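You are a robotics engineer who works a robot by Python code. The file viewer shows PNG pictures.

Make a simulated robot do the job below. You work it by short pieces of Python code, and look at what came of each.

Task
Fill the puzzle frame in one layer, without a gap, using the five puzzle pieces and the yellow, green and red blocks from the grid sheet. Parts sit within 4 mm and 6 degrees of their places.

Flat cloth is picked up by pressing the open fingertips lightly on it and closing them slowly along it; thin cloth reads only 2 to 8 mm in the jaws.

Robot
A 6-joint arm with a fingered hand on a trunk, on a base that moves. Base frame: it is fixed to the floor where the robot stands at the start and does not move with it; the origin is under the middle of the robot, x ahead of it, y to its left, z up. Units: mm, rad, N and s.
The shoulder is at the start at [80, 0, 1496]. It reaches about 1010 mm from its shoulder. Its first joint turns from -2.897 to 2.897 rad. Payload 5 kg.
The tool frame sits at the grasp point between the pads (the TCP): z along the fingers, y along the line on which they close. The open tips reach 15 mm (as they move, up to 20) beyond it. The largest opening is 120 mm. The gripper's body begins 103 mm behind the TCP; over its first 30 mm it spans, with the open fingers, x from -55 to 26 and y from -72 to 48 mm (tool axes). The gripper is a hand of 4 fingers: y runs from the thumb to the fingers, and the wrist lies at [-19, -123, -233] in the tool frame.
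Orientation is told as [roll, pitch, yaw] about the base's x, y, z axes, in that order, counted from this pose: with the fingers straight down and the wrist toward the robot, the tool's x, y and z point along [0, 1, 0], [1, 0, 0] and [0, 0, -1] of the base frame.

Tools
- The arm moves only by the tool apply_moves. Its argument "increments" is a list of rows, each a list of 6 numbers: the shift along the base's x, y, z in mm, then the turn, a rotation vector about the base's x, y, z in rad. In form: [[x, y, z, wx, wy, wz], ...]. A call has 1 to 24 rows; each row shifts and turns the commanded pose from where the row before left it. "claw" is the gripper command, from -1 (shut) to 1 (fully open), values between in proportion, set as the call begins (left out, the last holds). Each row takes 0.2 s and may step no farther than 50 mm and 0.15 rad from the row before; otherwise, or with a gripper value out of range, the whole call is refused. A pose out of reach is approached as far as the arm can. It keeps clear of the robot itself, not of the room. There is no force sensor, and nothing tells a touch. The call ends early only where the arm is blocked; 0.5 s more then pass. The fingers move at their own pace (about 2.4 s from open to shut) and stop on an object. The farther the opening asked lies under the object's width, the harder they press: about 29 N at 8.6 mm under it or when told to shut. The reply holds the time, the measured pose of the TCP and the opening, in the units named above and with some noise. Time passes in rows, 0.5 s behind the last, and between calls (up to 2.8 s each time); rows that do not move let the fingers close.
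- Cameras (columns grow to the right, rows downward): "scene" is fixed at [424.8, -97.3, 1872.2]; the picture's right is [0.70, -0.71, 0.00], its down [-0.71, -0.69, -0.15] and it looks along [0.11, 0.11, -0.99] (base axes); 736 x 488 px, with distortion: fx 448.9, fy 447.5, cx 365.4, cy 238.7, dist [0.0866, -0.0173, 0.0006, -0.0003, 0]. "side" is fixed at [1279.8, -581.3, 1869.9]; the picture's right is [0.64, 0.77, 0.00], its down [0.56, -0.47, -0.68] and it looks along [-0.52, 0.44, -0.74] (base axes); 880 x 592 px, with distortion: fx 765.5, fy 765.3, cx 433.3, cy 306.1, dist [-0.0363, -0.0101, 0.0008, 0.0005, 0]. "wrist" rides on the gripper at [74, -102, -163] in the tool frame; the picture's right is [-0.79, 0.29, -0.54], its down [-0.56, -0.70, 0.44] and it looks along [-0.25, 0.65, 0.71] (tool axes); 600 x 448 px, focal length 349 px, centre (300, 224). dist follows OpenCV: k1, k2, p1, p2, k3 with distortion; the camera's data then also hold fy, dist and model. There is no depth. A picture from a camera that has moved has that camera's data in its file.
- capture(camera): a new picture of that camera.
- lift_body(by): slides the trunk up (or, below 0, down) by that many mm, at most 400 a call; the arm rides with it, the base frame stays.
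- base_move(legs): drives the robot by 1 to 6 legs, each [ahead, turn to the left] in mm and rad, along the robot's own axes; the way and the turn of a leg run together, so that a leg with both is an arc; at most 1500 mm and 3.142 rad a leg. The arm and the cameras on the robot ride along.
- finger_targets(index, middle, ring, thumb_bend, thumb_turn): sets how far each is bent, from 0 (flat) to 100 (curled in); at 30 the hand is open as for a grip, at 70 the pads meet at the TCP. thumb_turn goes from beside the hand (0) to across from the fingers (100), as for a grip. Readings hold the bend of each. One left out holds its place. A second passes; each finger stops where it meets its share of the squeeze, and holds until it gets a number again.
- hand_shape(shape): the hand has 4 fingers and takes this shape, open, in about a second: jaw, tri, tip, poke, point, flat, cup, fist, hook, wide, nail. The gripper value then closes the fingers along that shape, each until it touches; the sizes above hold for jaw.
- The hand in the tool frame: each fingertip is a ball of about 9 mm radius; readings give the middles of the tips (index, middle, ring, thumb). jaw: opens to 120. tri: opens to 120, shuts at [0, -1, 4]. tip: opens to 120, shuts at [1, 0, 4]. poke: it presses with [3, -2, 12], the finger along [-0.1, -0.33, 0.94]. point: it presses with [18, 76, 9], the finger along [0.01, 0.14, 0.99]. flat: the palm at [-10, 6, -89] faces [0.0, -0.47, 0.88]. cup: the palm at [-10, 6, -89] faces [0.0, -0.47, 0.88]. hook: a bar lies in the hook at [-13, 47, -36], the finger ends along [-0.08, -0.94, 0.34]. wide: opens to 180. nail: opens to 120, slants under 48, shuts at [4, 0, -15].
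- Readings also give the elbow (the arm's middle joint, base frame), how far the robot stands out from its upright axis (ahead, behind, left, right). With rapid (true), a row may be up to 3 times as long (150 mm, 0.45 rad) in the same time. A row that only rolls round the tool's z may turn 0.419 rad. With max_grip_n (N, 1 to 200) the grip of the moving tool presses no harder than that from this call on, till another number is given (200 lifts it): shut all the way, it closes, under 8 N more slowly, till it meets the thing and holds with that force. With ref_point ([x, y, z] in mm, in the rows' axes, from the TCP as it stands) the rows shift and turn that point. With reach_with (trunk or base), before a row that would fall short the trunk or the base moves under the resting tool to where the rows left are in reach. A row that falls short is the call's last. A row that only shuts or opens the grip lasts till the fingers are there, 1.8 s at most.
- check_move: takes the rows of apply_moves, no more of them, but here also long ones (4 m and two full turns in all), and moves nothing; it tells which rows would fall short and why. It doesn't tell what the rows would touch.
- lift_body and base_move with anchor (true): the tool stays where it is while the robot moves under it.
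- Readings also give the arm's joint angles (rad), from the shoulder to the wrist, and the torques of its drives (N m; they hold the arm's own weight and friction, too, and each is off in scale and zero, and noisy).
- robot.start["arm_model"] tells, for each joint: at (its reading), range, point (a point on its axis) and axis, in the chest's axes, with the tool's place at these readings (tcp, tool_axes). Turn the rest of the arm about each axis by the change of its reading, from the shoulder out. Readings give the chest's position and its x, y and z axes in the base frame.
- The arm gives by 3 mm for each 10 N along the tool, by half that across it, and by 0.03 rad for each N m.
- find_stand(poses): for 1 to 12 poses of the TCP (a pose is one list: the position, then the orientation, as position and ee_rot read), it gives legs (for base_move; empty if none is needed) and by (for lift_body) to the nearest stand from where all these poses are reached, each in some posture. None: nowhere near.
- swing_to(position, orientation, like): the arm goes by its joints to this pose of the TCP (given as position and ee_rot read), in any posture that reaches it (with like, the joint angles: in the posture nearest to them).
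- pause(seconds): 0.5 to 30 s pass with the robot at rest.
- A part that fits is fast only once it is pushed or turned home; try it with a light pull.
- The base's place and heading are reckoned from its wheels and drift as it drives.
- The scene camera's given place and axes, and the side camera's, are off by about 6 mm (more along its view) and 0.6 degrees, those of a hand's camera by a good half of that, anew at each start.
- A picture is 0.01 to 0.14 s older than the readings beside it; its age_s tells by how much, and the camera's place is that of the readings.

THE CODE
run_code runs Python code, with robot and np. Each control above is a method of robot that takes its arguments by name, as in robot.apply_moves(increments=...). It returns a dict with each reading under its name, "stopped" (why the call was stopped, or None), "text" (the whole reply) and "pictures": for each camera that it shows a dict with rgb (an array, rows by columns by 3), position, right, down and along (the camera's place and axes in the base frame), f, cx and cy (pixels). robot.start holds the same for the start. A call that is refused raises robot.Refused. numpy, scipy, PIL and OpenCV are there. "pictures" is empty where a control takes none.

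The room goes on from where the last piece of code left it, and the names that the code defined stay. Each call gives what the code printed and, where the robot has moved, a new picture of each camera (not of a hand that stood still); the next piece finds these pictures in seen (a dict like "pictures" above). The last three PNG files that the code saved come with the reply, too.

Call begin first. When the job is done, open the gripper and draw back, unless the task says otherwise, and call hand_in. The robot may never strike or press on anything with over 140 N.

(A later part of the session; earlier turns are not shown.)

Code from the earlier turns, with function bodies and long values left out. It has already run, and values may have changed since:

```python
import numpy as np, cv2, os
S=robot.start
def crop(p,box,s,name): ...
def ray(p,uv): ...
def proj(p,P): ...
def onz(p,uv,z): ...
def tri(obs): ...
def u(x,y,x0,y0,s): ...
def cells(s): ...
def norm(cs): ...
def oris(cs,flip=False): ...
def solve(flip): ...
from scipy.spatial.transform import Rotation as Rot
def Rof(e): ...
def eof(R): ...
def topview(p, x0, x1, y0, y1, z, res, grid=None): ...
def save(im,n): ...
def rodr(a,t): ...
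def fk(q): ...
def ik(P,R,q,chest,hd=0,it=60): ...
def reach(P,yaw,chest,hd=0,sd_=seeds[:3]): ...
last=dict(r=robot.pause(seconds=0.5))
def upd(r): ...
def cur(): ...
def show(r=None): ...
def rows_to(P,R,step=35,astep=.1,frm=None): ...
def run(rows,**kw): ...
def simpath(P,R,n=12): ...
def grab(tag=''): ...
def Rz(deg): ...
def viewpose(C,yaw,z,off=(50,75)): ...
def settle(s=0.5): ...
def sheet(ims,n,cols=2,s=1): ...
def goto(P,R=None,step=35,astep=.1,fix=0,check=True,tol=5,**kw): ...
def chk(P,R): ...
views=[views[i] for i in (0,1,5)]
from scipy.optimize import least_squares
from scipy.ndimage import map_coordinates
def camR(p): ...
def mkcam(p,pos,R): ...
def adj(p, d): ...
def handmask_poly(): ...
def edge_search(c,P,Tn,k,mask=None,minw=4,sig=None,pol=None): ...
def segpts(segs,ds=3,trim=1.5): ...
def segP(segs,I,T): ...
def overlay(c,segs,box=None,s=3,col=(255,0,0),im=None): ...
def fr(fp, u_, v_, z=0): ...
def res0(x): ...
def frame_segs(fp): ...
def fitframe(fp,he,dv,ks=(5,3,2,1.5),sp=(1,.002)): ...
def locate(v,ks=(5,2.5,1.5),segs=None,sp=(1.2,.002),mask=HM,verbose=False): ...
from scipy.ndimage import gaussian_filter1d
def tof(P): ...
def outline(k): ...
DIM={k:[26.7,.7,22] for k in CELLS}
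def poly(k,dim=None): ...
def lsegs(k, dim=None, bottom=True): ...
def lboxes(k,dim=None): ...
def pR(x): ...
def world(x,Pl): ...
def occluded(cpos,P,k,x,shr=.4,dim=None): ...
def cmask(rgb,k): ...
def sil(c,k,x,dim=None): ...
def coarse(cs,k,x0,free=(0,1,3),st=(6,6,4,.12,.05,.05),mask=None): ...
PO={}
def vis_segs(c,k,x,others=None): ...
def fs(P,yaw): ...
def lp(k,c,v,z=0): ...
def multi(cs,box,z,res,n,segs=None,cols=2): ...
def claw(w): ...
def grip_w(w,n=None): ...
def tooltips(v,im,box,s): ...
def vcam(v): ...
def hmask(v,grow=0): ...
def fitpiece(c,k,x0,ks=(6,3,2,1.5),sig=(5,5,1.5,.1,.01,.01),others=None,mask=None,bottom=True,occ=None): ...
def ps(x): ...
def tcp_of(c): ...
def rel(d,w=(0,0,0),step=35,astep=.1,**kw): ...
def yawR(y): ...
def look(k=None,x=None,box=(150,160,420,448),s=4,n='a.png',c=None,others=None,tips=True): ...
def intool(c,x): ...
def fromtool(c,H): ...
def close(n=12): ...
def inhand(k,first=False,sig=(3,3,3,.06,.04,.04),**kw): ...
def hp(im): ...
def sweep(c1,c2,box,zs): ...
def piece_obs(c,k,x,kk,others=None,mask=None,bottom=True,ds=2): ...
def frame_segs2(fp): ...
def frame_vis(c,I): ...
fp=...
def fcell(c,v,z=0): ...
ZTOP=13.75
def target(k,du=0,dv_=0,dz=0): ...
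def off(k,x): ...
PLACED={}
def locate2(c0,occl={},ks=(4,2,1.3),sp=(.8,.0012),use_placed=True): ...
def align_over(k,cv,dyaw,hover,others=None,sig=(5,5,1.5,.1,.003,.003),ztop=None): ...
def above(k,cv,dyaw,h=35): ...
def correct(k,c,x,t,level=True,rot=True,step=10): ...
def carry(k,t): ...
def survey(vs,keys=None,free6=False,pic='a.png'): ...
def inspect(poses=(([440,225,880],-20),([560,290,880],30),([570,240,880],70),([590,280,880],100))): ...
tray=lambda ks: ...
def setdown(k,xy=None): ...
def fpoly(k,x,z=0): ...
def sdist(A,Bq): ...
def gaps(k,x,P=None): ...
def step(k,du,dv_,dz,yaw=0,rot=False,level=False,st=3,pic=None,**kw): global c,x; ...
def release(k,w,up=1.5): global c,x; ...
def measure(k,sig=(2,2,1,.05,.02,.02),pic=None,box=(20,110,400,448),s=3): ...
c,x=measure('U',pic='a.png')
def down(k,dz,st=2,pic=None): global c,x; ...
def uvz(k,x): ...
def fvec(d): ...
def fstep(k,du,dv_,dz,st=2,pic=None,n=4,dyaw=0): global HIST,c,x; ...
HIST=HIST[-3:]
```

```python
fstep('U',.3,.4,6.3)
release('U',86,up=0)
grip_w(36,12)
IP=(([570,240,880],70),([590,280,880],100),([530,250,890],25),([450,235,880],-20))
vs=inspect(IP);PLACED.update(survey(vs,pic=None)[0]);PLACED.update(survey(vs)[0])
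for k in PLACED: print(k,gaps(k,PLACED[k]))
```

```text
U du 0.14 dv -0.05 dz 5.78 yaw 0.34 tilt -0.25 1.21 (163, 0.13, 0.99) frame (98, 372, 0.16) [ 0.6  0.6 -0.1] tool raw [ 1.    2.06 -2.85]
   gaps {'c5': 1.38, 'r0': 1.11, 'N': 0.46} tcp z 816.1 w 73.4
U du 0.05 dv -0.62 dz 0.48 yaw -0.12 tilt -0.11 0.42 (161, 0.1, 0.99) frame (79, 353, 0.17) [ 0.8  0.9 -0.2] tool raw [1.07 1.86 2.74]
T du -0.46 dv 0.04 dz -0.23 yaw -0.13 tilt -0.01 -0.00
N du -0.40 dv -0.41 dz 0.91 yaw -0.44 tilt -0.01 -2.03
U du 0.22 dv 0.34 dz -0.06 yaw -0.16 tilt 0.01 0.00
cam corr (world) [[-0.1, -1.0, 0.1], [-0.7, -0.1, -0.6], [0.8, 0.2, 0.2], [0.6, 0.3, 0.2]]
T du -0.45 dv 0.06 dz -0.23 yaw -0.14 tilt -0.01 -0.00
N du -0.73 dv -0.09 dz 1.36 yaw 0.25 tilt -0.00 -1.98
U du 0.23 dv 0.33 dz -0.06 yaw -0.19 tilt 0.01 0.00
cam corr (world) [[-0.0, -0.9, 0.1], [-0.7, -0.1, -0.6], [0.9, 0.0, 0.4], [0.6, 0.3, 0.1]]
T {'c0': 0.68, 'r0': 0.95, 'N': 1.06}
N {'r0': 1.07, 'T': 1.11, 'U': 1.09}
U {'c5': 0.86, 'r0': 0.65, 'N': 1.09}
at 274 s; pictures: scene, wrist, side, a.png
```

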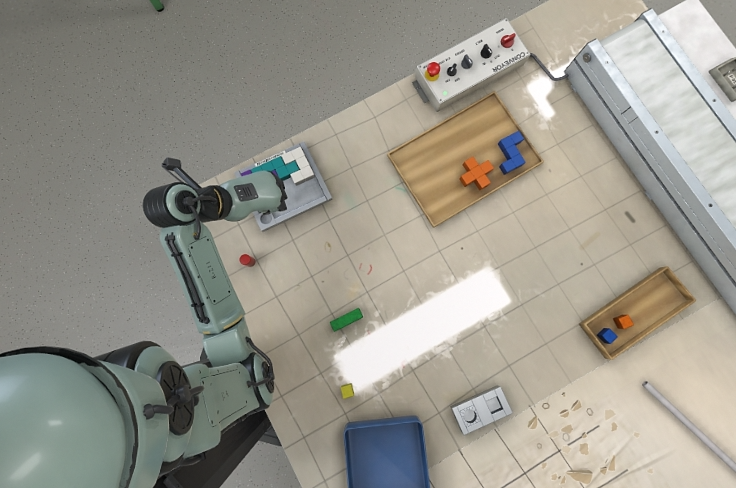

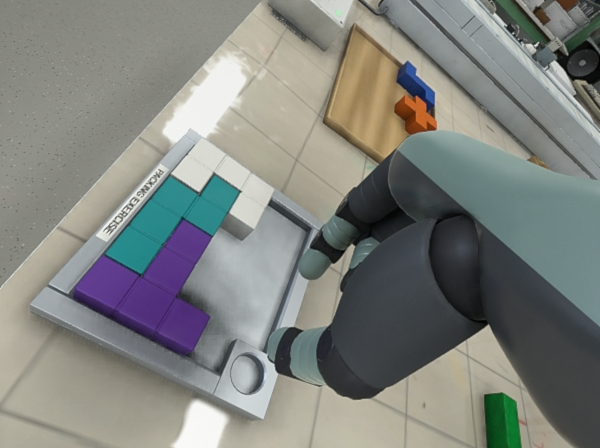

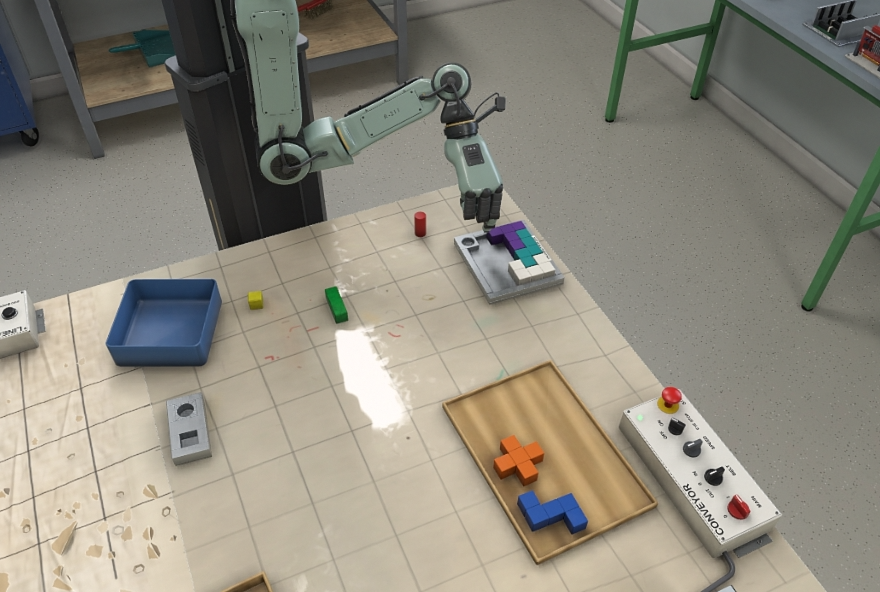

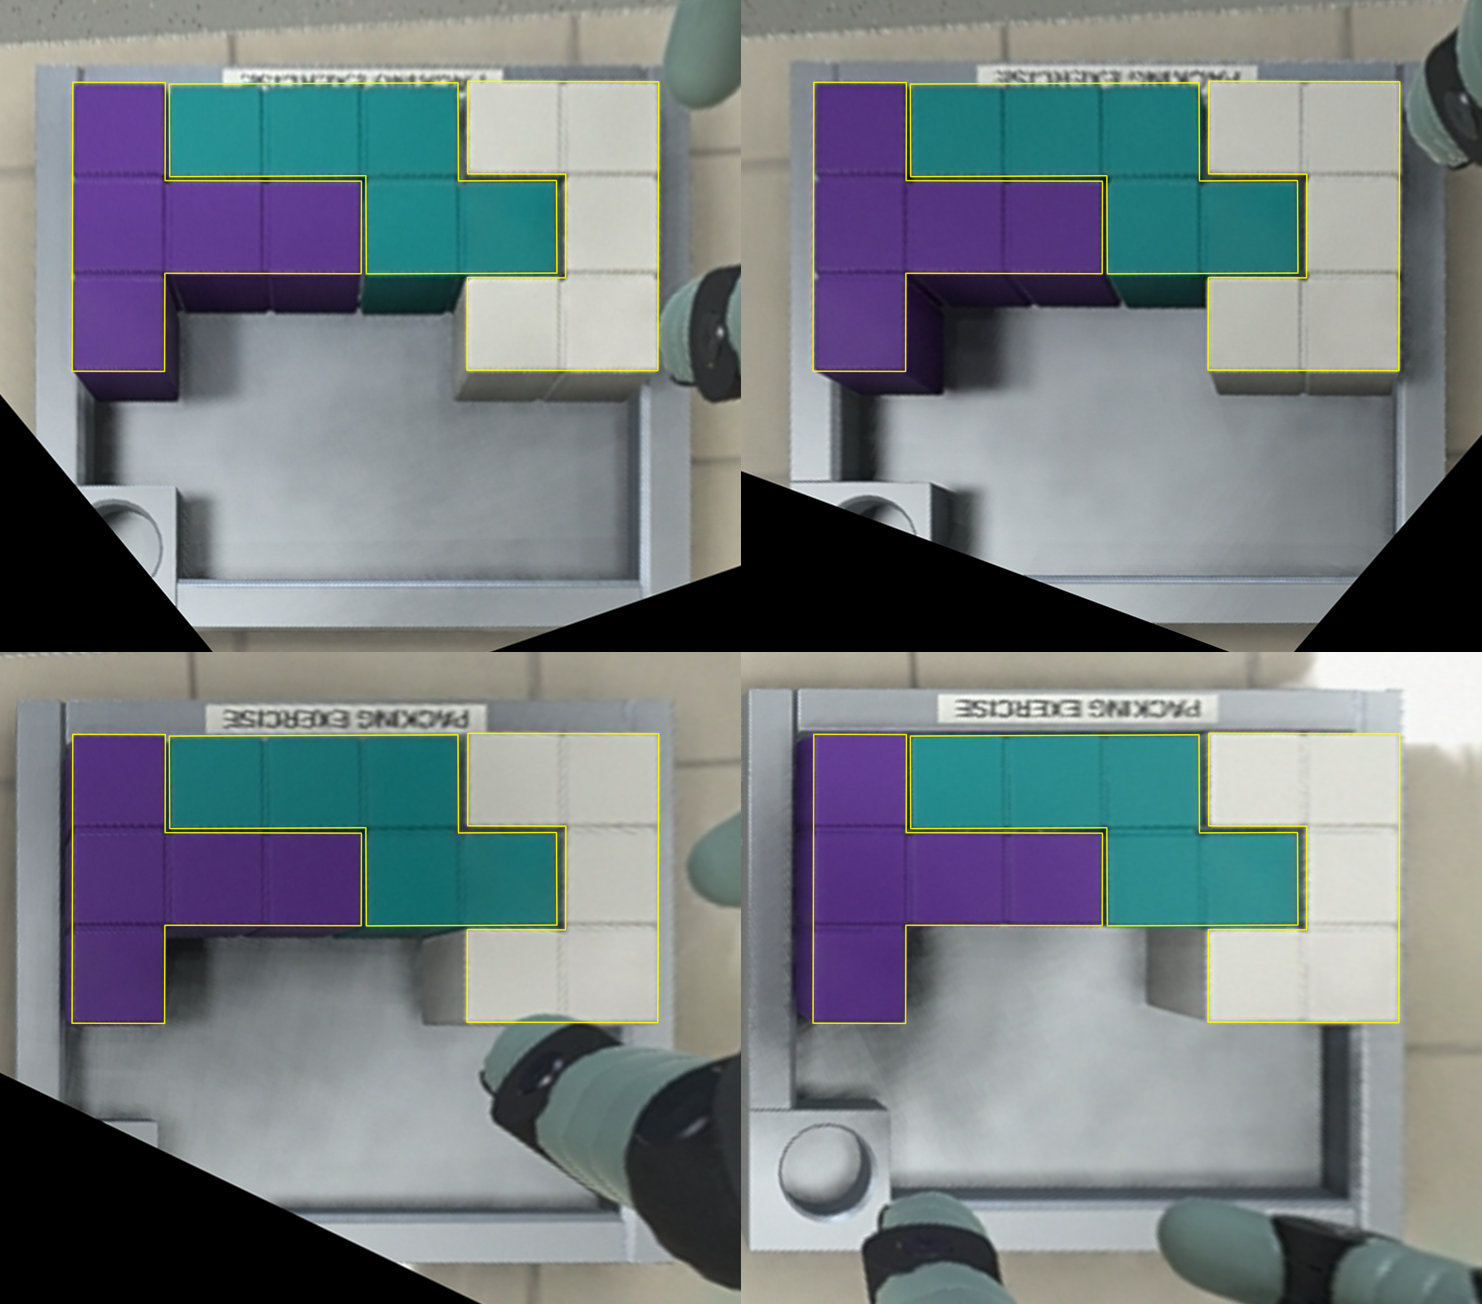

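```python
import inspect as _insp
def survey(vs,keys=None,free6=False,pic='a.png'):
    keys=keys or list(PLACED);cs=[locate2(vcam(v),use_placed=False) for v in vs];c0=[vcam(v) for v in vs];dd=np.array([c['d'] for c in cs])
    X={k:np.r_[PLACED[k][:2],fp[2]+ZTOP-.1,PLACED[k][3],0,0] for k in PLACED};sg=frame_segs2(fp);I,T=segpts(sg,1.5,1);P,Tn=segP(sg,I,T);nk=len(keys)
    fi=[0,1,2,3,4,5] if free6 else [0,1,3];nf=len(fi)
    def full(k,y): z=X[k].copy();z[fi]=y;return z
    for kk in (2.5,1.5,1.2):
        OF=[];OP=[]
        for i,v in enumerate(c0):
            c=adj(v,dd[i]);m=hmask(c,1.5);ok,uv,n,b=edge_search(c,P,Tn,min(kk,2),m);ok&=frame_vis(c,I)
            for k,x in X.items(): ok&=~occluded(c['position'],P,k,x,shr=-2)
            OF.append((P[ok],uv[ok],n[ok],np.minimum(b[ok]/15,1)));o_={}
            for k in keys:
                I2,T2,uv2,n2,w2=piece_obs(c,k,X[k],kk,X,m,False,1.5);Pl=segP(lsegs(k,bottom=False),I2,T2)[0];g=Pl[:,2]>-11;o_[k]=(Pl[g],uv2[g],n2[g],w2[g])
            OP.append(o_)
        def res(y):
            out=[]
            for i,v in enumerate(c0):
                c=adj(v,y[nf*nk+6*i:nf*nk+6*i+6]);Pp,uv,n,w=OF[i];out.append(((proj(c,Pp)-uv)*n).sum(1)*w)
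                for j,k in enumerate(keys):
                    Pl,uv,n,w=OP[i][k]
                    if len(Pl): out.append(((proj(c,world(full(k,y[nf*j:nf*j+nf]),Pl))-uv)*n).sum(1)*w)
            return np.r_[np.concatenate(out),y[nf*nk:]/np.tile([.8]*3+[.0012]*3,len(vs))]
        o=least_squares(res,np.r_[np.concatenate([X[k][fi] for k in keys]),dd.ravel()],loss='soft_l1',f_scale=.3,x_scale='jac',max_nfev=25)
        for j,k in enumerate(keys):X[k]=full(k,o.x[nf*j:nf*j+nf])
        dd=o.x[nf*nk:].reshape(-1,6)
    for k in keys: print(k,off(k,X[k]))
    print('cam corr (world)',[(camR(v)@d[:3]).round(1).tolist() for v,d in zip(c0,dd)])
    cs=[adj(v,d) for v,d in zip(c0,dd)]
    if pic:
        ims=[]
        for c in cs:
            U_,V_=np.meshgrid(np.arange(-5,195,.27),np.arange(168,-8,-.27));uv=proj(c,fr(fp,U_.ravel(),V_.ravel(),np.full(U_.size,ZTOP)).T).reshape(U_.shape+(2,)).astype(np.float32)
            im=cv2.remap(c['rgb'],uv[...,0],uv[...,1],cv2.INTER_CUBIC)
            for k in X:
                q=np.array([tof(p) for p in world(X[k],np.c_[poly(k),np.zeros(len(poly(k)))])]);cv2.polylines(im,[(np.c_[(q[:,0]+5)/.27,(168-q[:,1])/.27]*16).astype(np.int32)],True,(255,255,0),1,cv2.LINE_AA,4)
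            ims.append(im)
        sheet(ims,pic)
    return X,cs
PLACED.update(survey(vs,pic=None)[0])
for k in PLACED: print(k,gaps(k,PLACED[k]))
# scene-camera offset from the frame's corners, then the blocks
sc=seen['scene'];sc0=S['pictures']['scene']
cor=[u(252,660,220,120,6),u(672,470,220,120,6),u(507,130,220,120,6),u(88,318,220,120,6)]
dsc=np.mean([fr(fp,*a)-onz(sc0,b,fp[2])[0] for a,b in zip([(0,0),(fp[4],0),(fp[4],fp[5]),(0,fp[5])],cor)],0);print(dsc)
Gp=onz(sc0,u(252,198,315,295,8),804.5)[0]+dsc;Yp=onz(sc0,u(258,772,315,295,8),804.5)[0]+dsc;Rp=onz(sc0,u(150,838,220,120,6),830)[0]+dsc;print(Gp,Yp,Rp)
a=onz(sc0,[u(140,255,315,295,8),u(368,142,315,295,8)],804);print('G yaw',np.degrees(np.arctan2(*(a[1]-a[0])[[1,0]])))
a=onz(sc0,[u(226,830,315,295,8),u(310,810,315,295,8)],804);print('Y yaw',np.degrees(np.arctan2(*(a[1]-a[0])[[1,0]])))
x=coarse([vcam(views[0]),vcam(views[2]),vcam(vs[-1])],'G',np.r_[Gp,np.radians(-19)],free=(0,1,2,3));print(ps(x));PO['G']=np.r_[x,0,0]
for n_,P in (('G',Gp),('Y',Yp),('R',Rp)):
    print(n_,[(y,fs([P[0],P[1],P[2]],y),fs([P[0],P[1],P[2]+40],y)) for y in (-125,-109,-60,-35,-19,20,55,71)])
show()
```

```text
T du -0.46 dv 0.04 dz -0.10 yaw -0.15 tilt 0.00 0.00
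N du -0.81 dv 0.27 dz -0.10 yaw 0.81 tilt 0.00 0.00
U du 0.27 dv 0.37 dz -0.10 yaw -0.19 tilt 0.00 0.00
cam corr (world) [[-0.0, -1.0, 0.2], [-0.5, -0.2, -0.6], [1.0, -0.1, 0.5], [0.6, 0.2, 0.2]]
T {'c0': 0.67, 'r0': 0.96, 'N': 0.73}
N {'r0': 0.48, 'T': 0.73, 'U': 0.91}
U {'c5': 0.82, 'r0': 0.62, 'N': 0.91}
[12.095  4.241  0.   ]
[386.328 -79.364 804.5  ] [ 274.65  -192.853  804.5  ] [321.349 185.578 830.   ]
G yaw -19.666417244690575
Y yaw -33.08188702051933
(384.03 -80.00 803.92 | -14.46 | tilt 0.00 0.00)
G [(-125, 'x', 'x'), (-109, 'x', 'x'), (-60, 'x', 'x'), (-35, 'x', 'x'), (-19, '100', '100'), (20, '0', '0'), (55, '0', '0'), (71, '100', '100')]
Y [(-125, 'x', 'x'), (-109, 'x', 'x'), (-60, '0', '0'), (-35, '0', '0'), (-19, '0', '0'), (20, '0', '100'), (55, '100', 'x'), (71, 'x', 'x')]
R [(-125, 'x', 'x'), (-109, 'x', 'x'), (-60, 'x', 'x'), (-35, '100', '100'), (-19, '0', '0'), (20, '0', '0'), (55, '100', 'x'), (71, '100', 'x')]
t 274.1 P [450.5, 234.4, 880.2] rot [ -0.11   0.11 -20.11] w 36.1 q [-1.101, -0.182, 0.0, 2.162, -0.667, -1.829, 1.223] elb [182.7, -30.4, 1013.7] chest [117.2, -0.4, 1421.5]
at 274 s; pictures: scene, wrist, side
```

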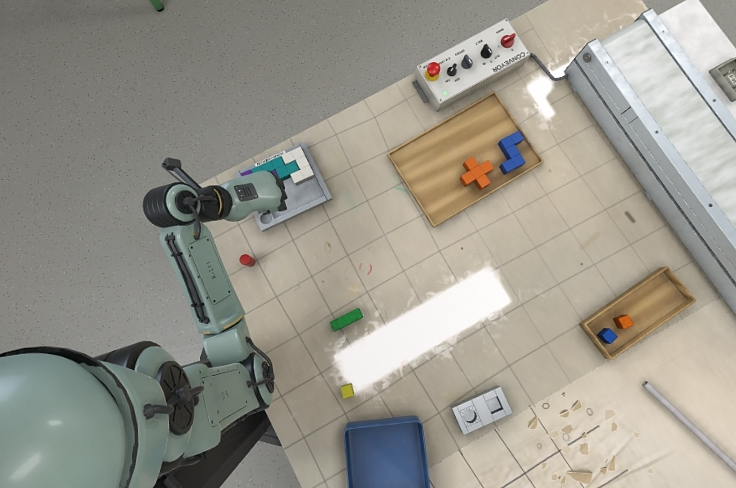

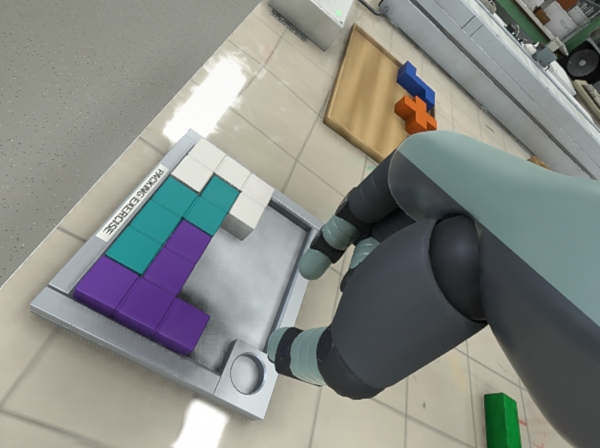

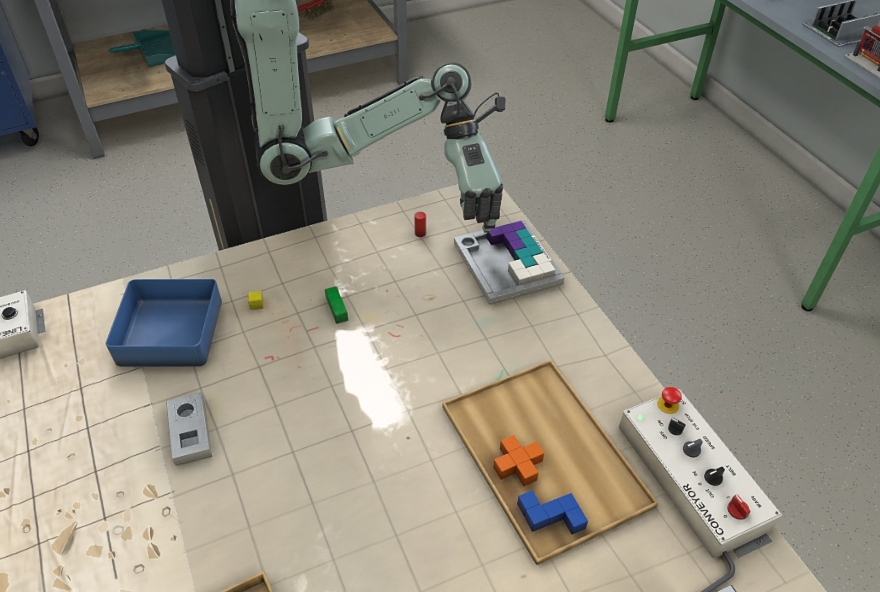

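```python
X,cs=survey(vs,free6=True,pic=None)
crop(vs[1],(80,130,300,330),5.5,'a.png');crop(vs[3],(90,120,290,320),5.5,'b.png');crop(vs[0],(60,130,290,330),5.5,'c.png')
```

```text
T du -0.46 dv 0.12 dz -0.26 yaw -0.17 tilt -0.34 0.06
N du -0.93 dv 0.56 dz 0.50 yaw 0.68 tilt -3.90 -0.72
U du 0.21 dv 0.33 dz -0.06 yaw -0.16 tilt 0.14 0.02
cam corr (world) [[-0.2, -0.9, 0.1], [-0.8, 0.0, -0.5], [0.9, -0.1, 0.4], [0.7, 0.6, 0.1]]
at 274 s; pictures: a.png, b.png, c.png
```

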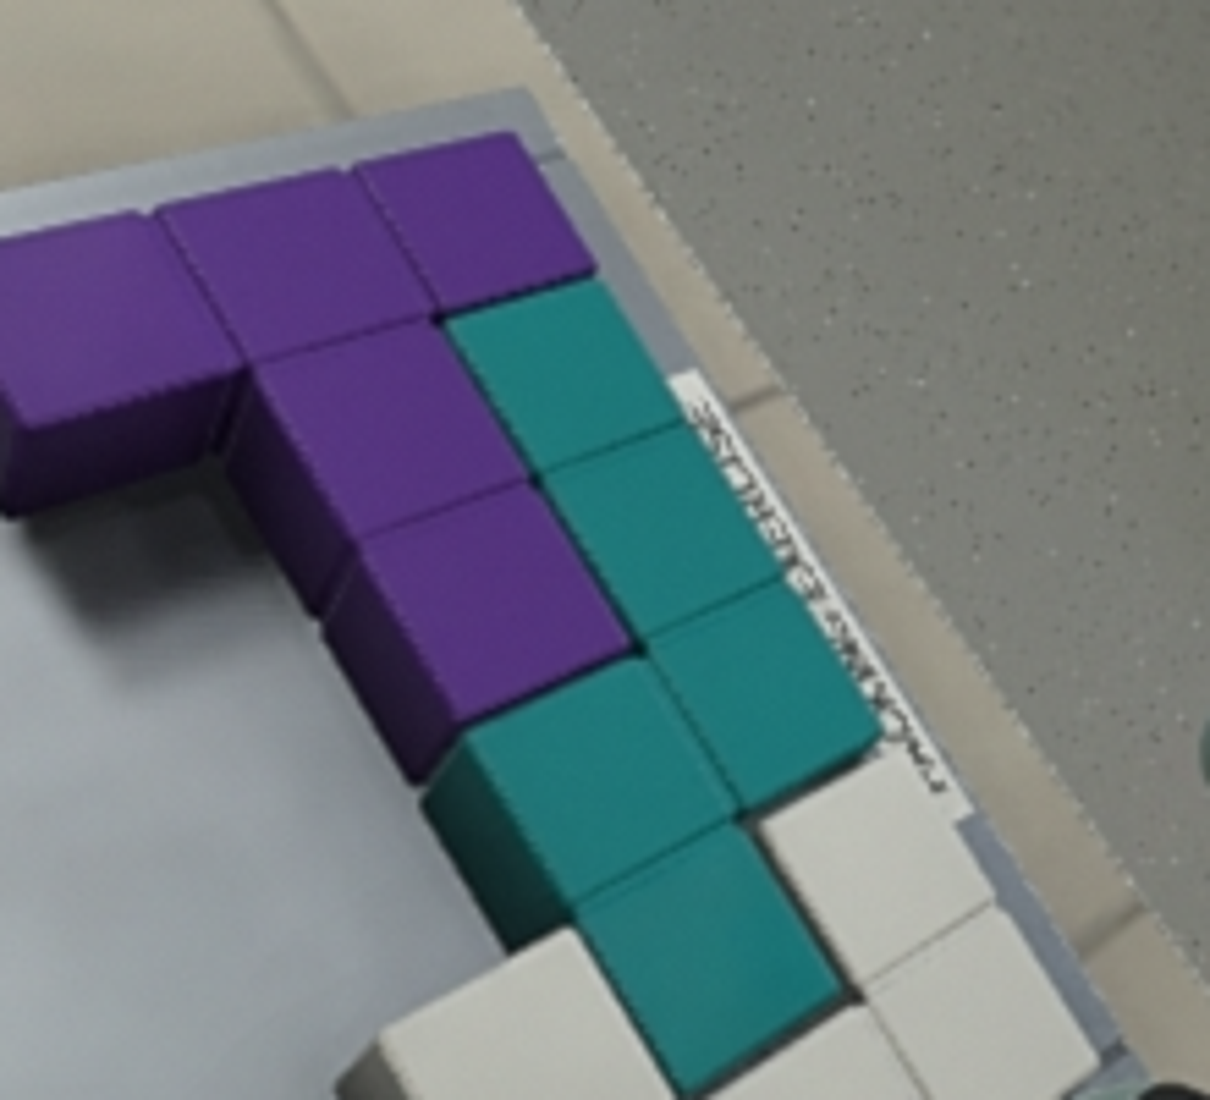

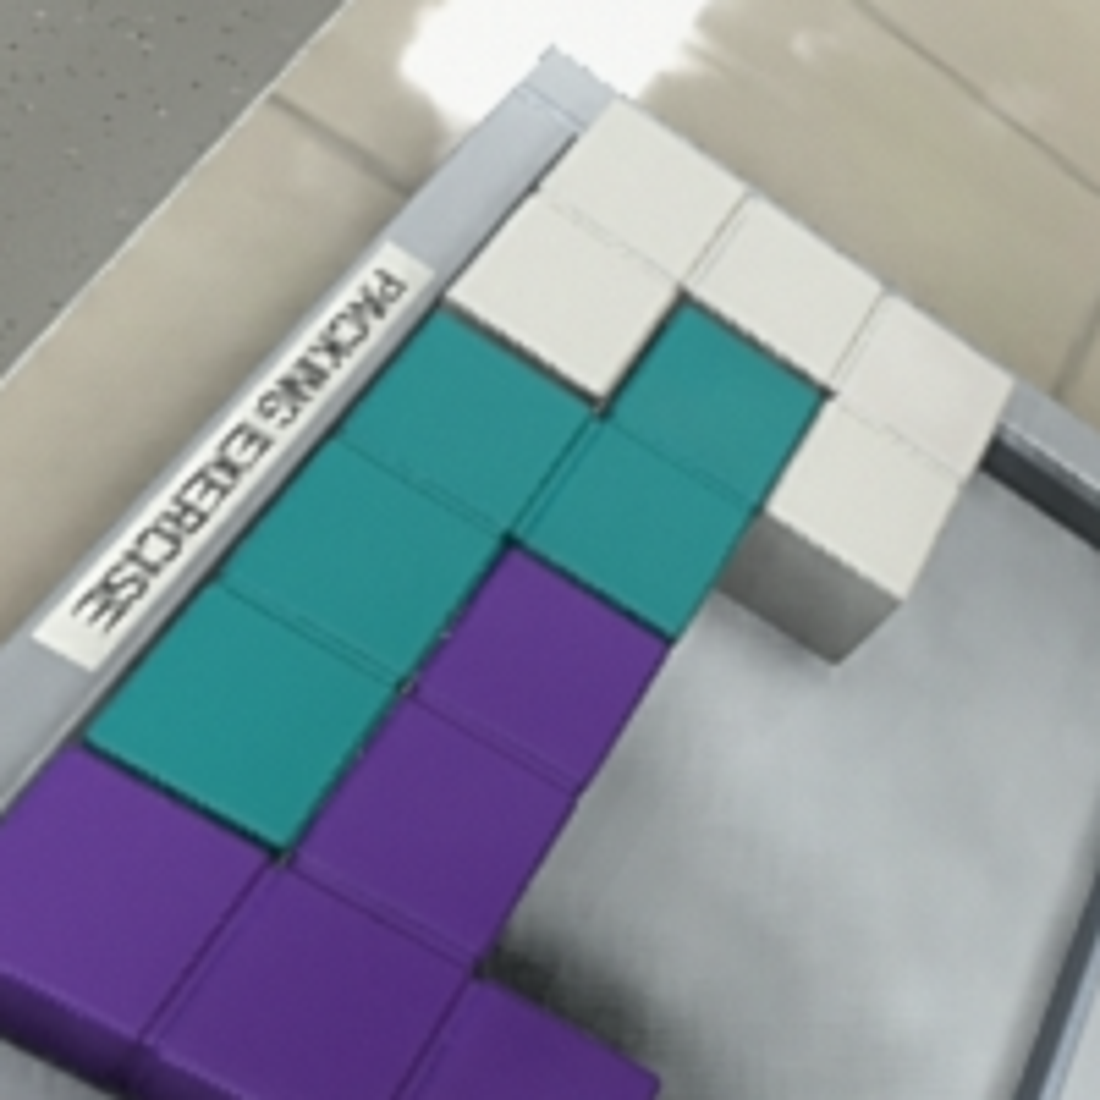

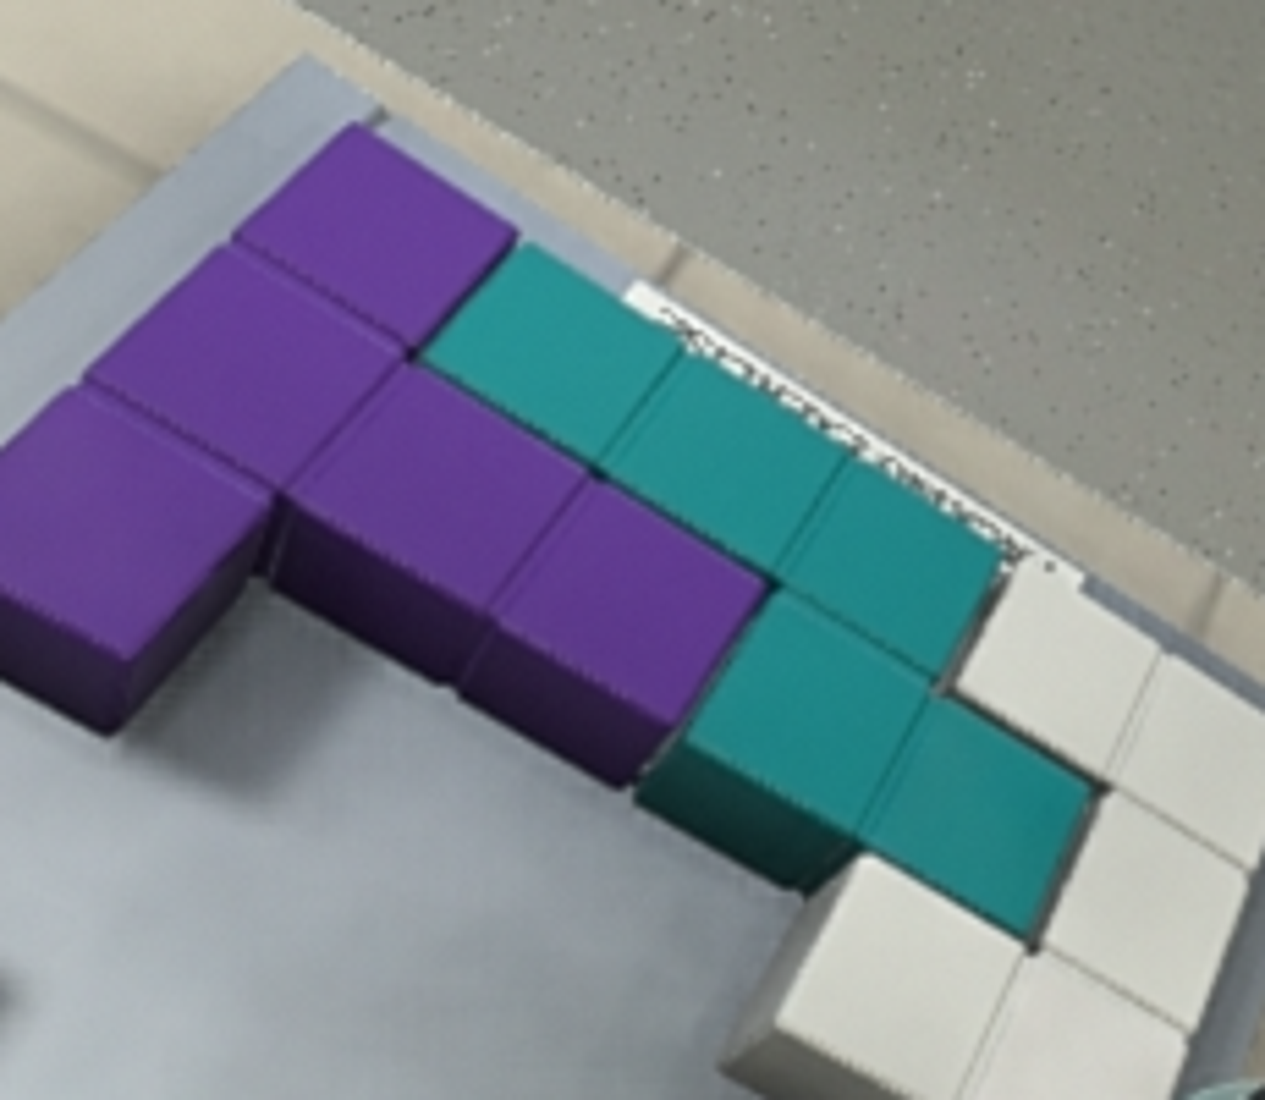

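```python
def chroma(rgb,k):
    r,g,b=[rgb[...,i].astype(np.float32) for i in range(3)]
    ch={'N':np.minimum(g,b)-r-.7*np.clip(b-g-15,0,None),'T':np.minimum(r,b)-g,'Z':b-np.maximum(r,g),'X':r-g,'G':g-np.maximum(r,b),'Y':np.minimum(r,g)-b,'U':np.minimum(np.minimum(r,g),b),'R':r-np.maximum(g,b)}[k]
    return np.clip(ch,0,None)
def top_obs(c,k,x,kk,others,mask):
    ls=lsegs(k,bottom=False)[:len(poly(k))];I,T=segpts(ls,1.5,2.5);Pl,Tl=segP(ls,I,T);P=world(x,Pl);Tn=Tl@pR(x).T
    oc=np.zeros(len(P),bool)
    for k2,x2 in others.items():
        if k2!=k: oc|=occluded(c['position'],P,k2,x2,shr=0)
    uv=proj(c,P);t=proj(c,P+Tn*.5)-uv;t/=np.linalg.norm(t,axis=1,keepdims=True);n=np.stack([-t[:,1],t[:,0]],1)
    inw=proj(c,P+np.cross([0,0,1],Tn))-uv;n*=np.sign((n*inw).sum(1))[:,None]
    s=np.arange(-kk-1,kk+1.01,.25);q=uv[:,None,None]+s[None,:,None,None]*n[:,None,None]+np.array([-1.,0,1])[None,None,:,None]*t[:,None,None]
    g=gaussian_filter1d(map_coordinates(chroma(c['rgb'],k),[q[...,1],q[...,0]],order=1,mode='nearest').mean(2),2.5,axis=1,order=1)*4
    g[:,:4]=0;g[:,-4:]=0;j=np.clip((g*np.exp(-.5*(s/kk)**2)).argmax(1),1,len(s)-2);i=np.arange(len(j))
    for _ in range(3): j=np.clip(j+np.where(g[i,j+1]>g[i,j],1,np.where(g[i,j-1]>g[i,j],-1,0)),1,len(s)-2)
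    a,b,d=g[i,j-1],g[i,j],g[i,j+1];o=s[j]+.25*np.clip(.5*(a-d)/(a-2*b+d-1e-9),-1,1)
    ii=np.clip(np.round(uv).astype(int),0,[599,447]);ok=~oc&(b>4)&~mask[ii[:,1],ii[:,0]]&(uv>5).all(1)&(uv<[594,442]).all(1)
    return Pl[ok],(uv+o[:,None]*n)[ok],n[ok],np.minimum(b[ok]/12,1)
def survey2(cs,keys=None,free6=False):
    X={k:np.r_[PLACED[k][:2],fp[2]+ZTOP-.1,PLACED[k][3],0,0] for k in PLACED};fi=[0,1,2,3,4,5] if free6 else [0,1,3]
    for k in keys or PLACED:
        for kk in (3,2):
            O=[top_obs(c,k,X[k],kk,X,hmask(c,1.5)) for c in cs]
            def f(y):
                z=X[k].copy();z[fi]=y[:-1];return np.concatenate([(((proj(c,world(z,Pl))-uv)*n).sum(1)+y[-1])*w for c,(Pl,uv,n,w) in zip(cs,O) if len(Pl)])
            o=least_squares(f,np.r_[X[k][fi],0],loss='soft_l1',f_scale=.3,x_scale='jac');X[k][fi]=o.x[:-1]
        print(k,off(k,X[k]),'bias %.2f med %.2f n %d'%(o.x[-1],np.median(abs(o.fun)),len(o.fun)))
    return X
survey2(cs,free6=True);PLACED.update(survey2(cs))
for k in PLACED: print(k,gaps(k,PLACED[k]))
```

```text
T du -0.53 dv -0.04 dz -0.67 yaw -0.14 tilt 0.39 -0.03 bias 0.21 med 0.13 n 670
N du -0.76 dv -0.26 dz -0.47 yaw 0.19 tilt -1.24 0.16 bias -0.19 med 0.15 n 712
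U du 0.18 dv 0.29 dz -0.19 yaw -0.21 tilt 0.08 0.25 bias -0.24 med 0.13 n 656
T du -0.45 dv -0.13 dz -0.10 yaw -0.08 tilt 0.00 0.00 bias 0.36 med 0.21 n 670
N du -0.82 dv -0.39 dz -0.10 yaw 0.30 tilt 0.00 0.00 bias -0.05 med 0.17 n 712
U du 0.13 dv 0.27 dz -0.10 yaw -0.25 tilt 0.00 0.00 bias -0.21 med 0.15 n 656
T {'c0': 0.72, 'r0': 1.16, 'N': 0.94}
N {'r0': 1.36, 'T': 0.94, 'U': 0.85}
U {'c5': 0.92, 'r0': 0.69, 'N': 0.85}
at 274 s; pictures: none, as the robot has not moved
```

```python
goto([620,120,880],10);upd(robot.lift_body(by=100,anchor=True));goto([580,-80,870],50);show()
for P,y in [([384,-80,845],73),([384,-80,803],73),([384,-80,845],60),([384,-80,845],-17),([420,-120,850],50)]:
    print(P,y,simpath(P,yawR(y)),chk(P,y))
```

```text
t 280.0 P [579.0, -79.7, 869.1] rot [-0.06 -0.23 49.9 ] w 36.2 q [0.532, -0.033, 0.0, 1.689, 0.641, -1.538, -1.388] elb [216.6, -11.4, 1114.4] chest [116.6, -0.8, 1520.1]
[384, -80, 845] 73 (np.True_, np.float64(0.11), 1111, np.float64(0.07), array([ 0.869, -0.28 ,  0.   ,  1.846,  0.563, -1.9  , -2.051])) None
[384, -80, 803] 73 (np.True_, np.float64(0.21), 1111, np.float64(0.07), array([ 0.869, -0.262,  0.   ,  1.707,  0.545, -1.797, -2.117])) None
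[384, -80, 845] 60 (np.True_, np.float64(0.21), 1111, np.float64(0.06), array([ 0.937, -0.335,  0.   ,  1.887,  0.601, -1.801, -1.92 ])) None
[384, -80, 845] -17 (np.True_, np.float64(0.44), 1111, np.float64(0.08), array([ 0.763, -0.709,  0.   ,  2.072,  0.385, -0.809, -0.657])) row 5, 6, 7, 8, 9, 10, 11, 12 (row 5: the arm would meet the robot's body; short by 12.0 mm and 0.07 rad; no clear posture reaches the last pose from here; it does with the base 100.0 mm ahead and 0.0 to the left; it does with the tool turned by [0.244, -0.07, 0.0] rad about the base axes; with reach_with the robot looks for a place from which the rows are in reach)
[420, -120, 850] 50 (np.True_, np.float64(0.27), 1111, np.float64(0.05), array([ 0.954, -0.252,  0.   ,  1.839,  0.631, -1.738, -1.769])) None
at 280 s; pictures: scene, wrist, side
```

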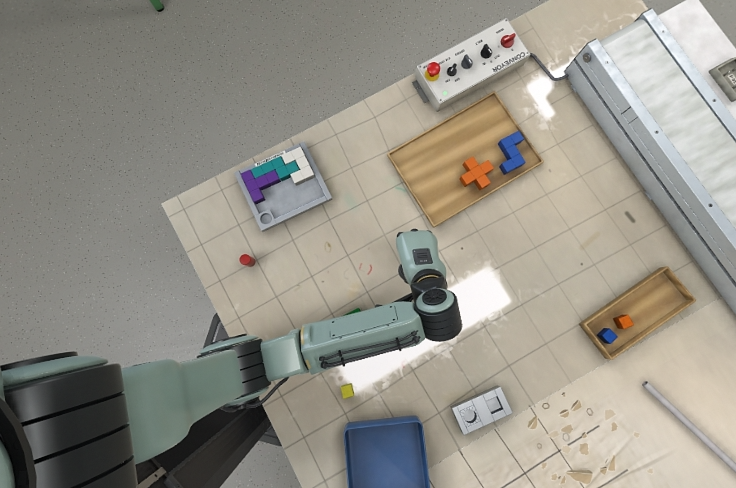

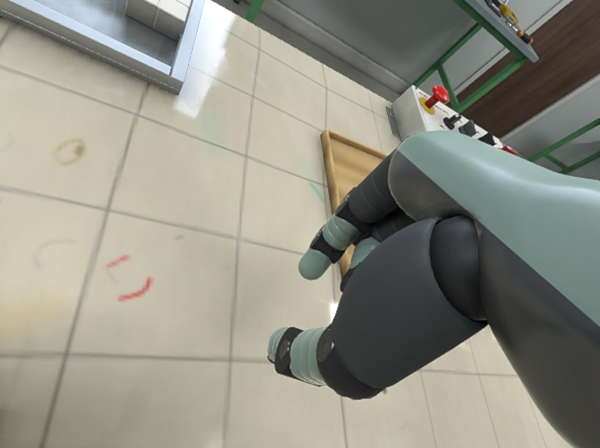

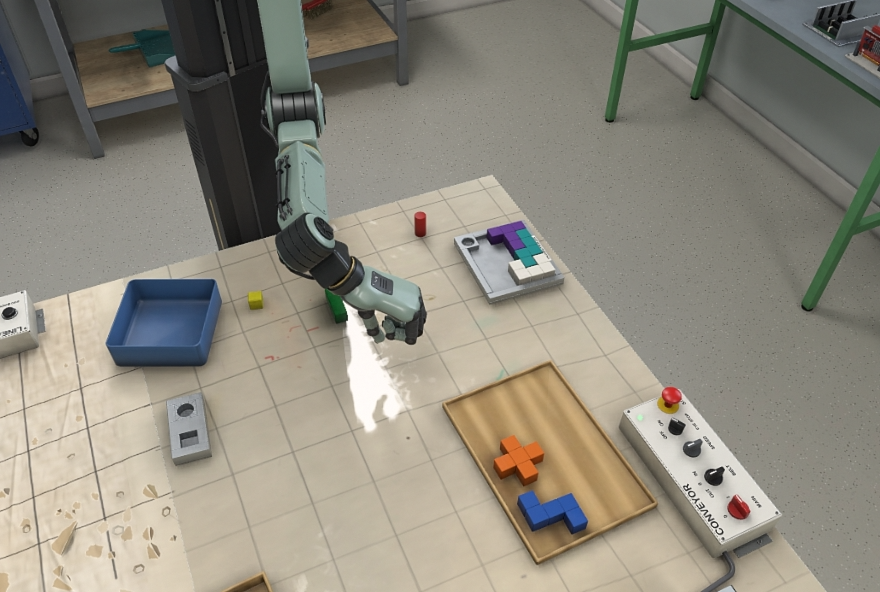

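```python
gv=[]
for P,y in [([470,-120,850],65),([410,-140,850],45),([395,-105,840],68)]:
    goto(P,y);settle();gv.append(grab('G'))
def boxsegs(l,w,h):
    q=np.array([[-l/2,-w/2],[l/2,-w/2],[l/2,w/2],[-l/2,w/2]]);s=[([*q[i],0],[*q[(i+1)%4],0]) for i in range(4)]+[([*q[i],0],[*q[i],-h]) for i in range(4)]+[([*q[i],-h],[*q[(i+1)%4],-h]) for i in range(4)]
    return np.array(s,float)
def fitdims(vws,k,x):
    cs=[vcam(v) for v in vws];x=coarse(cs,k,np.r_[x[:2],804.6,x[3]],free=(0,1,3));dd=np.zeros((len(cs),6));q=poly(k);d=np.r_[np.ptp(q,axis=0),24.75]
    for kk in (5,3,2,1.5):
        O=[piece_obs(adj(c,dd[i]),k,x,kk,None,hmask(c),True,1.2) for i,c in enumerate(cs)]
        def res(y):
            sg=world(np.r_[y[3:5],804.6,y[5]],boxsegs(*y[:3]))
            return np.r_[np.concatenate([((proj(adj(c,y[6+6*i:12+6*i]),segP(sg,I,T)[0])-uv)*n).sum(1)*w for i,(c,(I,T,uv,n,w)) in enumerate(zip(cs,O))]),y[6:]/np.tile([.6]*3+[.001]*3,len(cs))]
        o=least_squares(res,np.r_[d,x[[0,1,3]],dd.ravel()],loss='soft_l1',f_scale=.3,x_scale='jac');d=o.x[:3];x=np.r_[o.x[3:5],804.6,o.x[5]];dd=o.x[6:].reshape(-1,6)
    print(d,ps(x),np.median(abs(o.fun)),dd[:,:3].round(1).tolist());return d,x,[adj(c,e) for c,e in zip(cs,dd)]
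d,x,cs_=fitdims(gv,'G',PO['G']);PO['G']=np.r_[x,0,0]
sheet([overlay(c_,vis_segs(c_,'G',x),(0,148,340,448),2,(255,0,255)) for c_ in cs_],'a.png')
```

```text
[77.33  23.34  24.112] (387.52 -79.98 804.60 | -19.34 | tilt 0.00 0.00) 0.04975141863778473 [[-0.2, -0.3, 0.0], [0.8, -0.1, 0.0], [-0.0, 0.2, -0.1]]
at 285 s; pictures: scene, wrist, side, a.png
```

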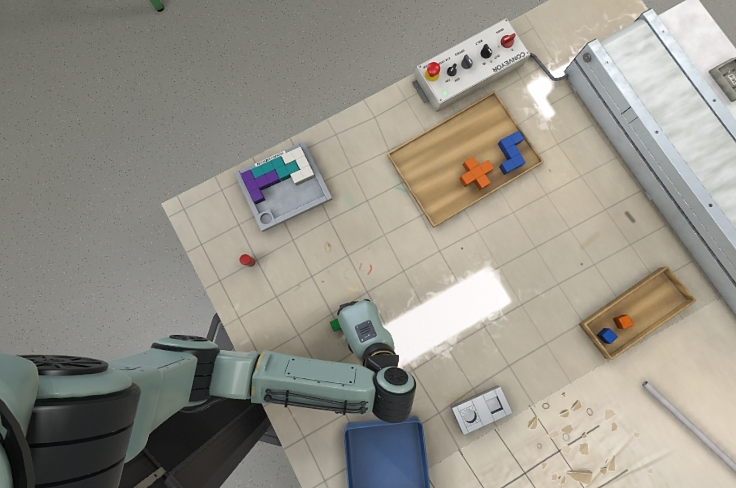

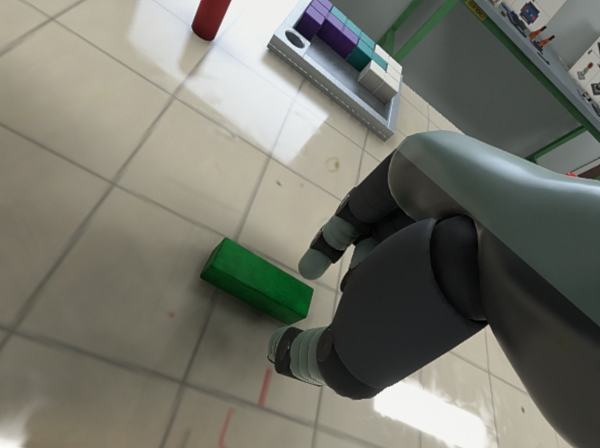

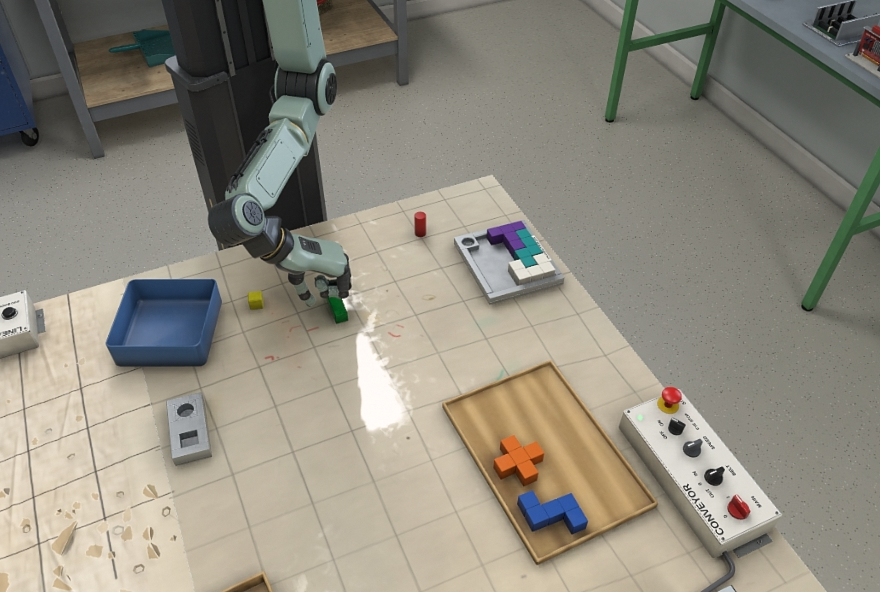

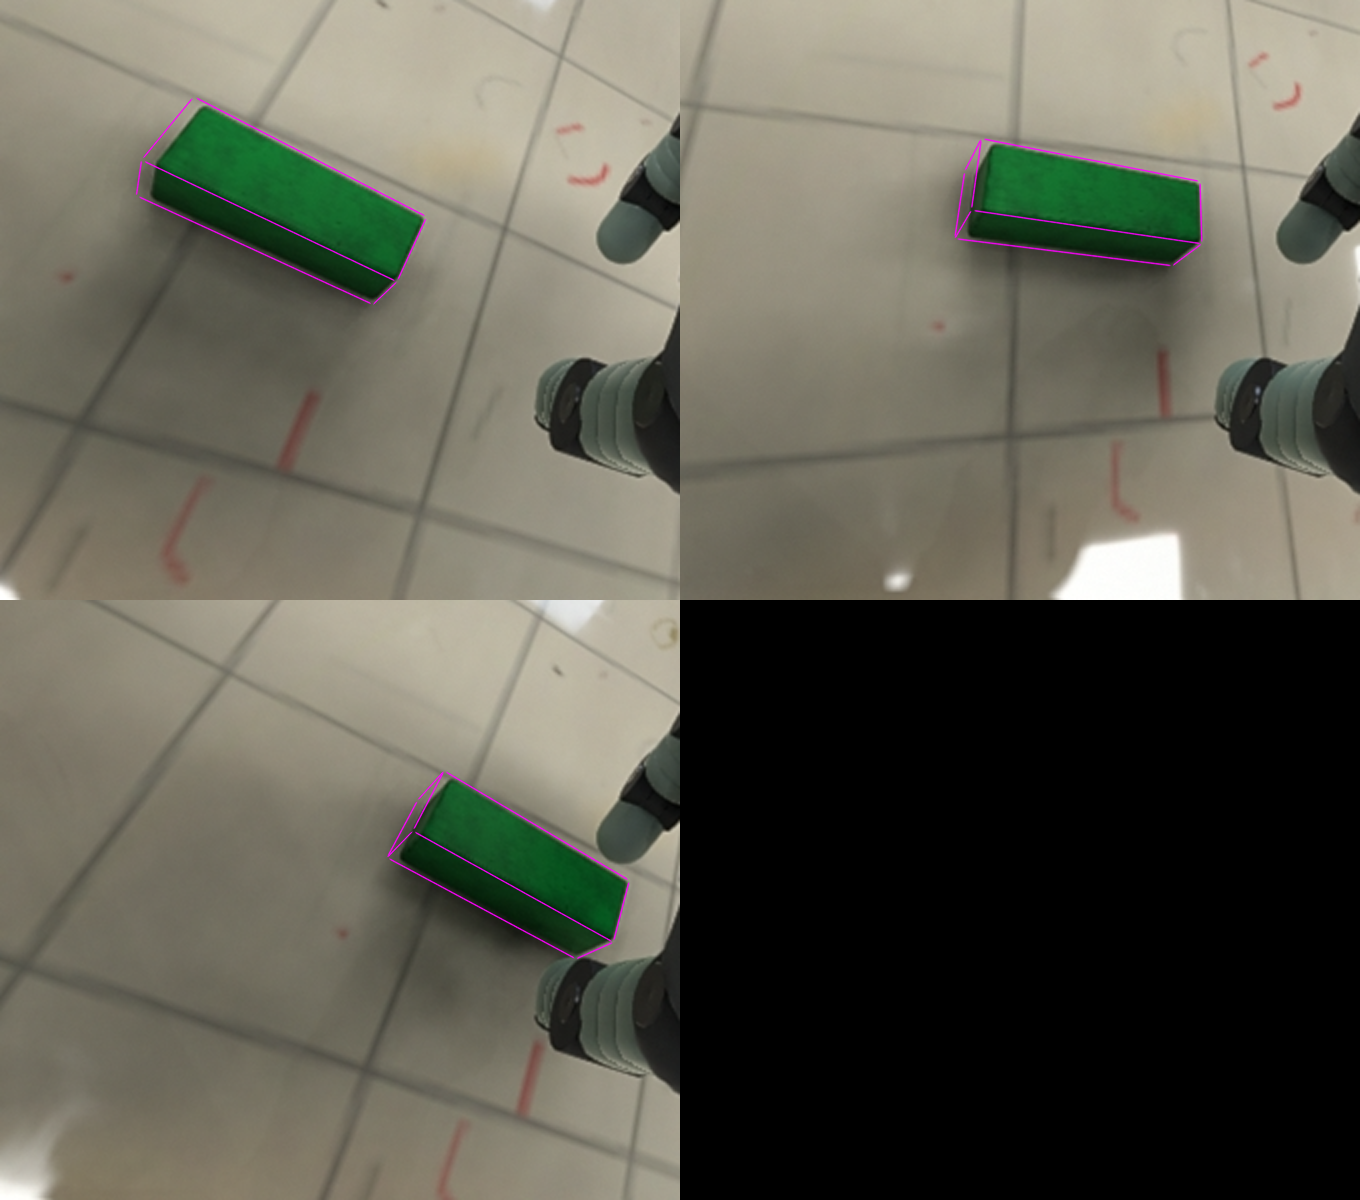

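```python
def fitdims(vws,k,x):
    cs=[vcam(v) for v in vws];x=coarse(cs,k,np.r_[x[:2],804.6,x[3]],free=(0,1,3));dd=np.zeros((len(cs),6));q=poly(k);d=np.r_[np.ptp(q,axis=0),DIM[k][2]]
    for kk in (5,4,3,2,1.5):
        O=[piece_obs(adj(c,dd[i]),k,x,kk,None,hmask(c),True,1.2) for i,c in enumerate(cs)]
        def res(y):
            sg=world(np.r_[y[3:5],804.4,y[5]],boxsegs(*y[:3]))
            return np.r_[np.concatenate([((proj(adj(c,y[6+6*i:12+6*i]),segP(sg,I,T)[0])-uv)*n).sum(1)*w for i,(c,(I,T,uv,n,w)) in enumerate(zip(cs,O))]),y[6:]/np.tile([.6]*3+[.001]*3,len(cs))]
        o=least_squares(res,np.r_[d,x[[0,1,3]],dd.ravel()],loss='soft_l1',f_scale=.3,x_scale='jac');d=o.x[:3];x=np.r_[o.x[3:5],804.4,o.x[5]];dd=o.x[6:].reshape(-1,6)
        if k=='G': p=(d[0]-d[1])/2;DIM[k]=[p,(p-d[1])/2,d[2]]
        else: DIM[k]=[26.5,(26.5-d[:2].mean())/2,d[2]]
    print(d,ps(x),np.median(abs(o.fun)),dd[:,:3].round(1).tolist());return d,x,[adj(c,e) for c,e in zip(cs,dd)]
DIM['G']=[25,.5,24.2]
d,x,cs_=fitdims(gv,'G',PO['G']);PO['G']=np.r_[x,0,0];print(DIM['G'])
sheet([overlay(c_,vis_segs(c_,'G',x),b,4,(255,0,255)) for c_,b in zip(cs_,[(60,180,230,320),(120,190,290,330),(170,210,340,350)])],'a.png')
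```

```text
[74.45  23.085 24.437] (388.99 -80.28 804.40 | -19.35 | tilt 0.00 0.00) 0.07262585947633077 [[-0.2, -0.3, -0.2], [0.6, -0.1, 0.0], [-0.0, 0.3, 0.1]]
[np.float64(25.682409749112423), np.float64(1.2987341168526338), np.float64(24.437443099304225)]
at 285 s; pictures: a.png
```

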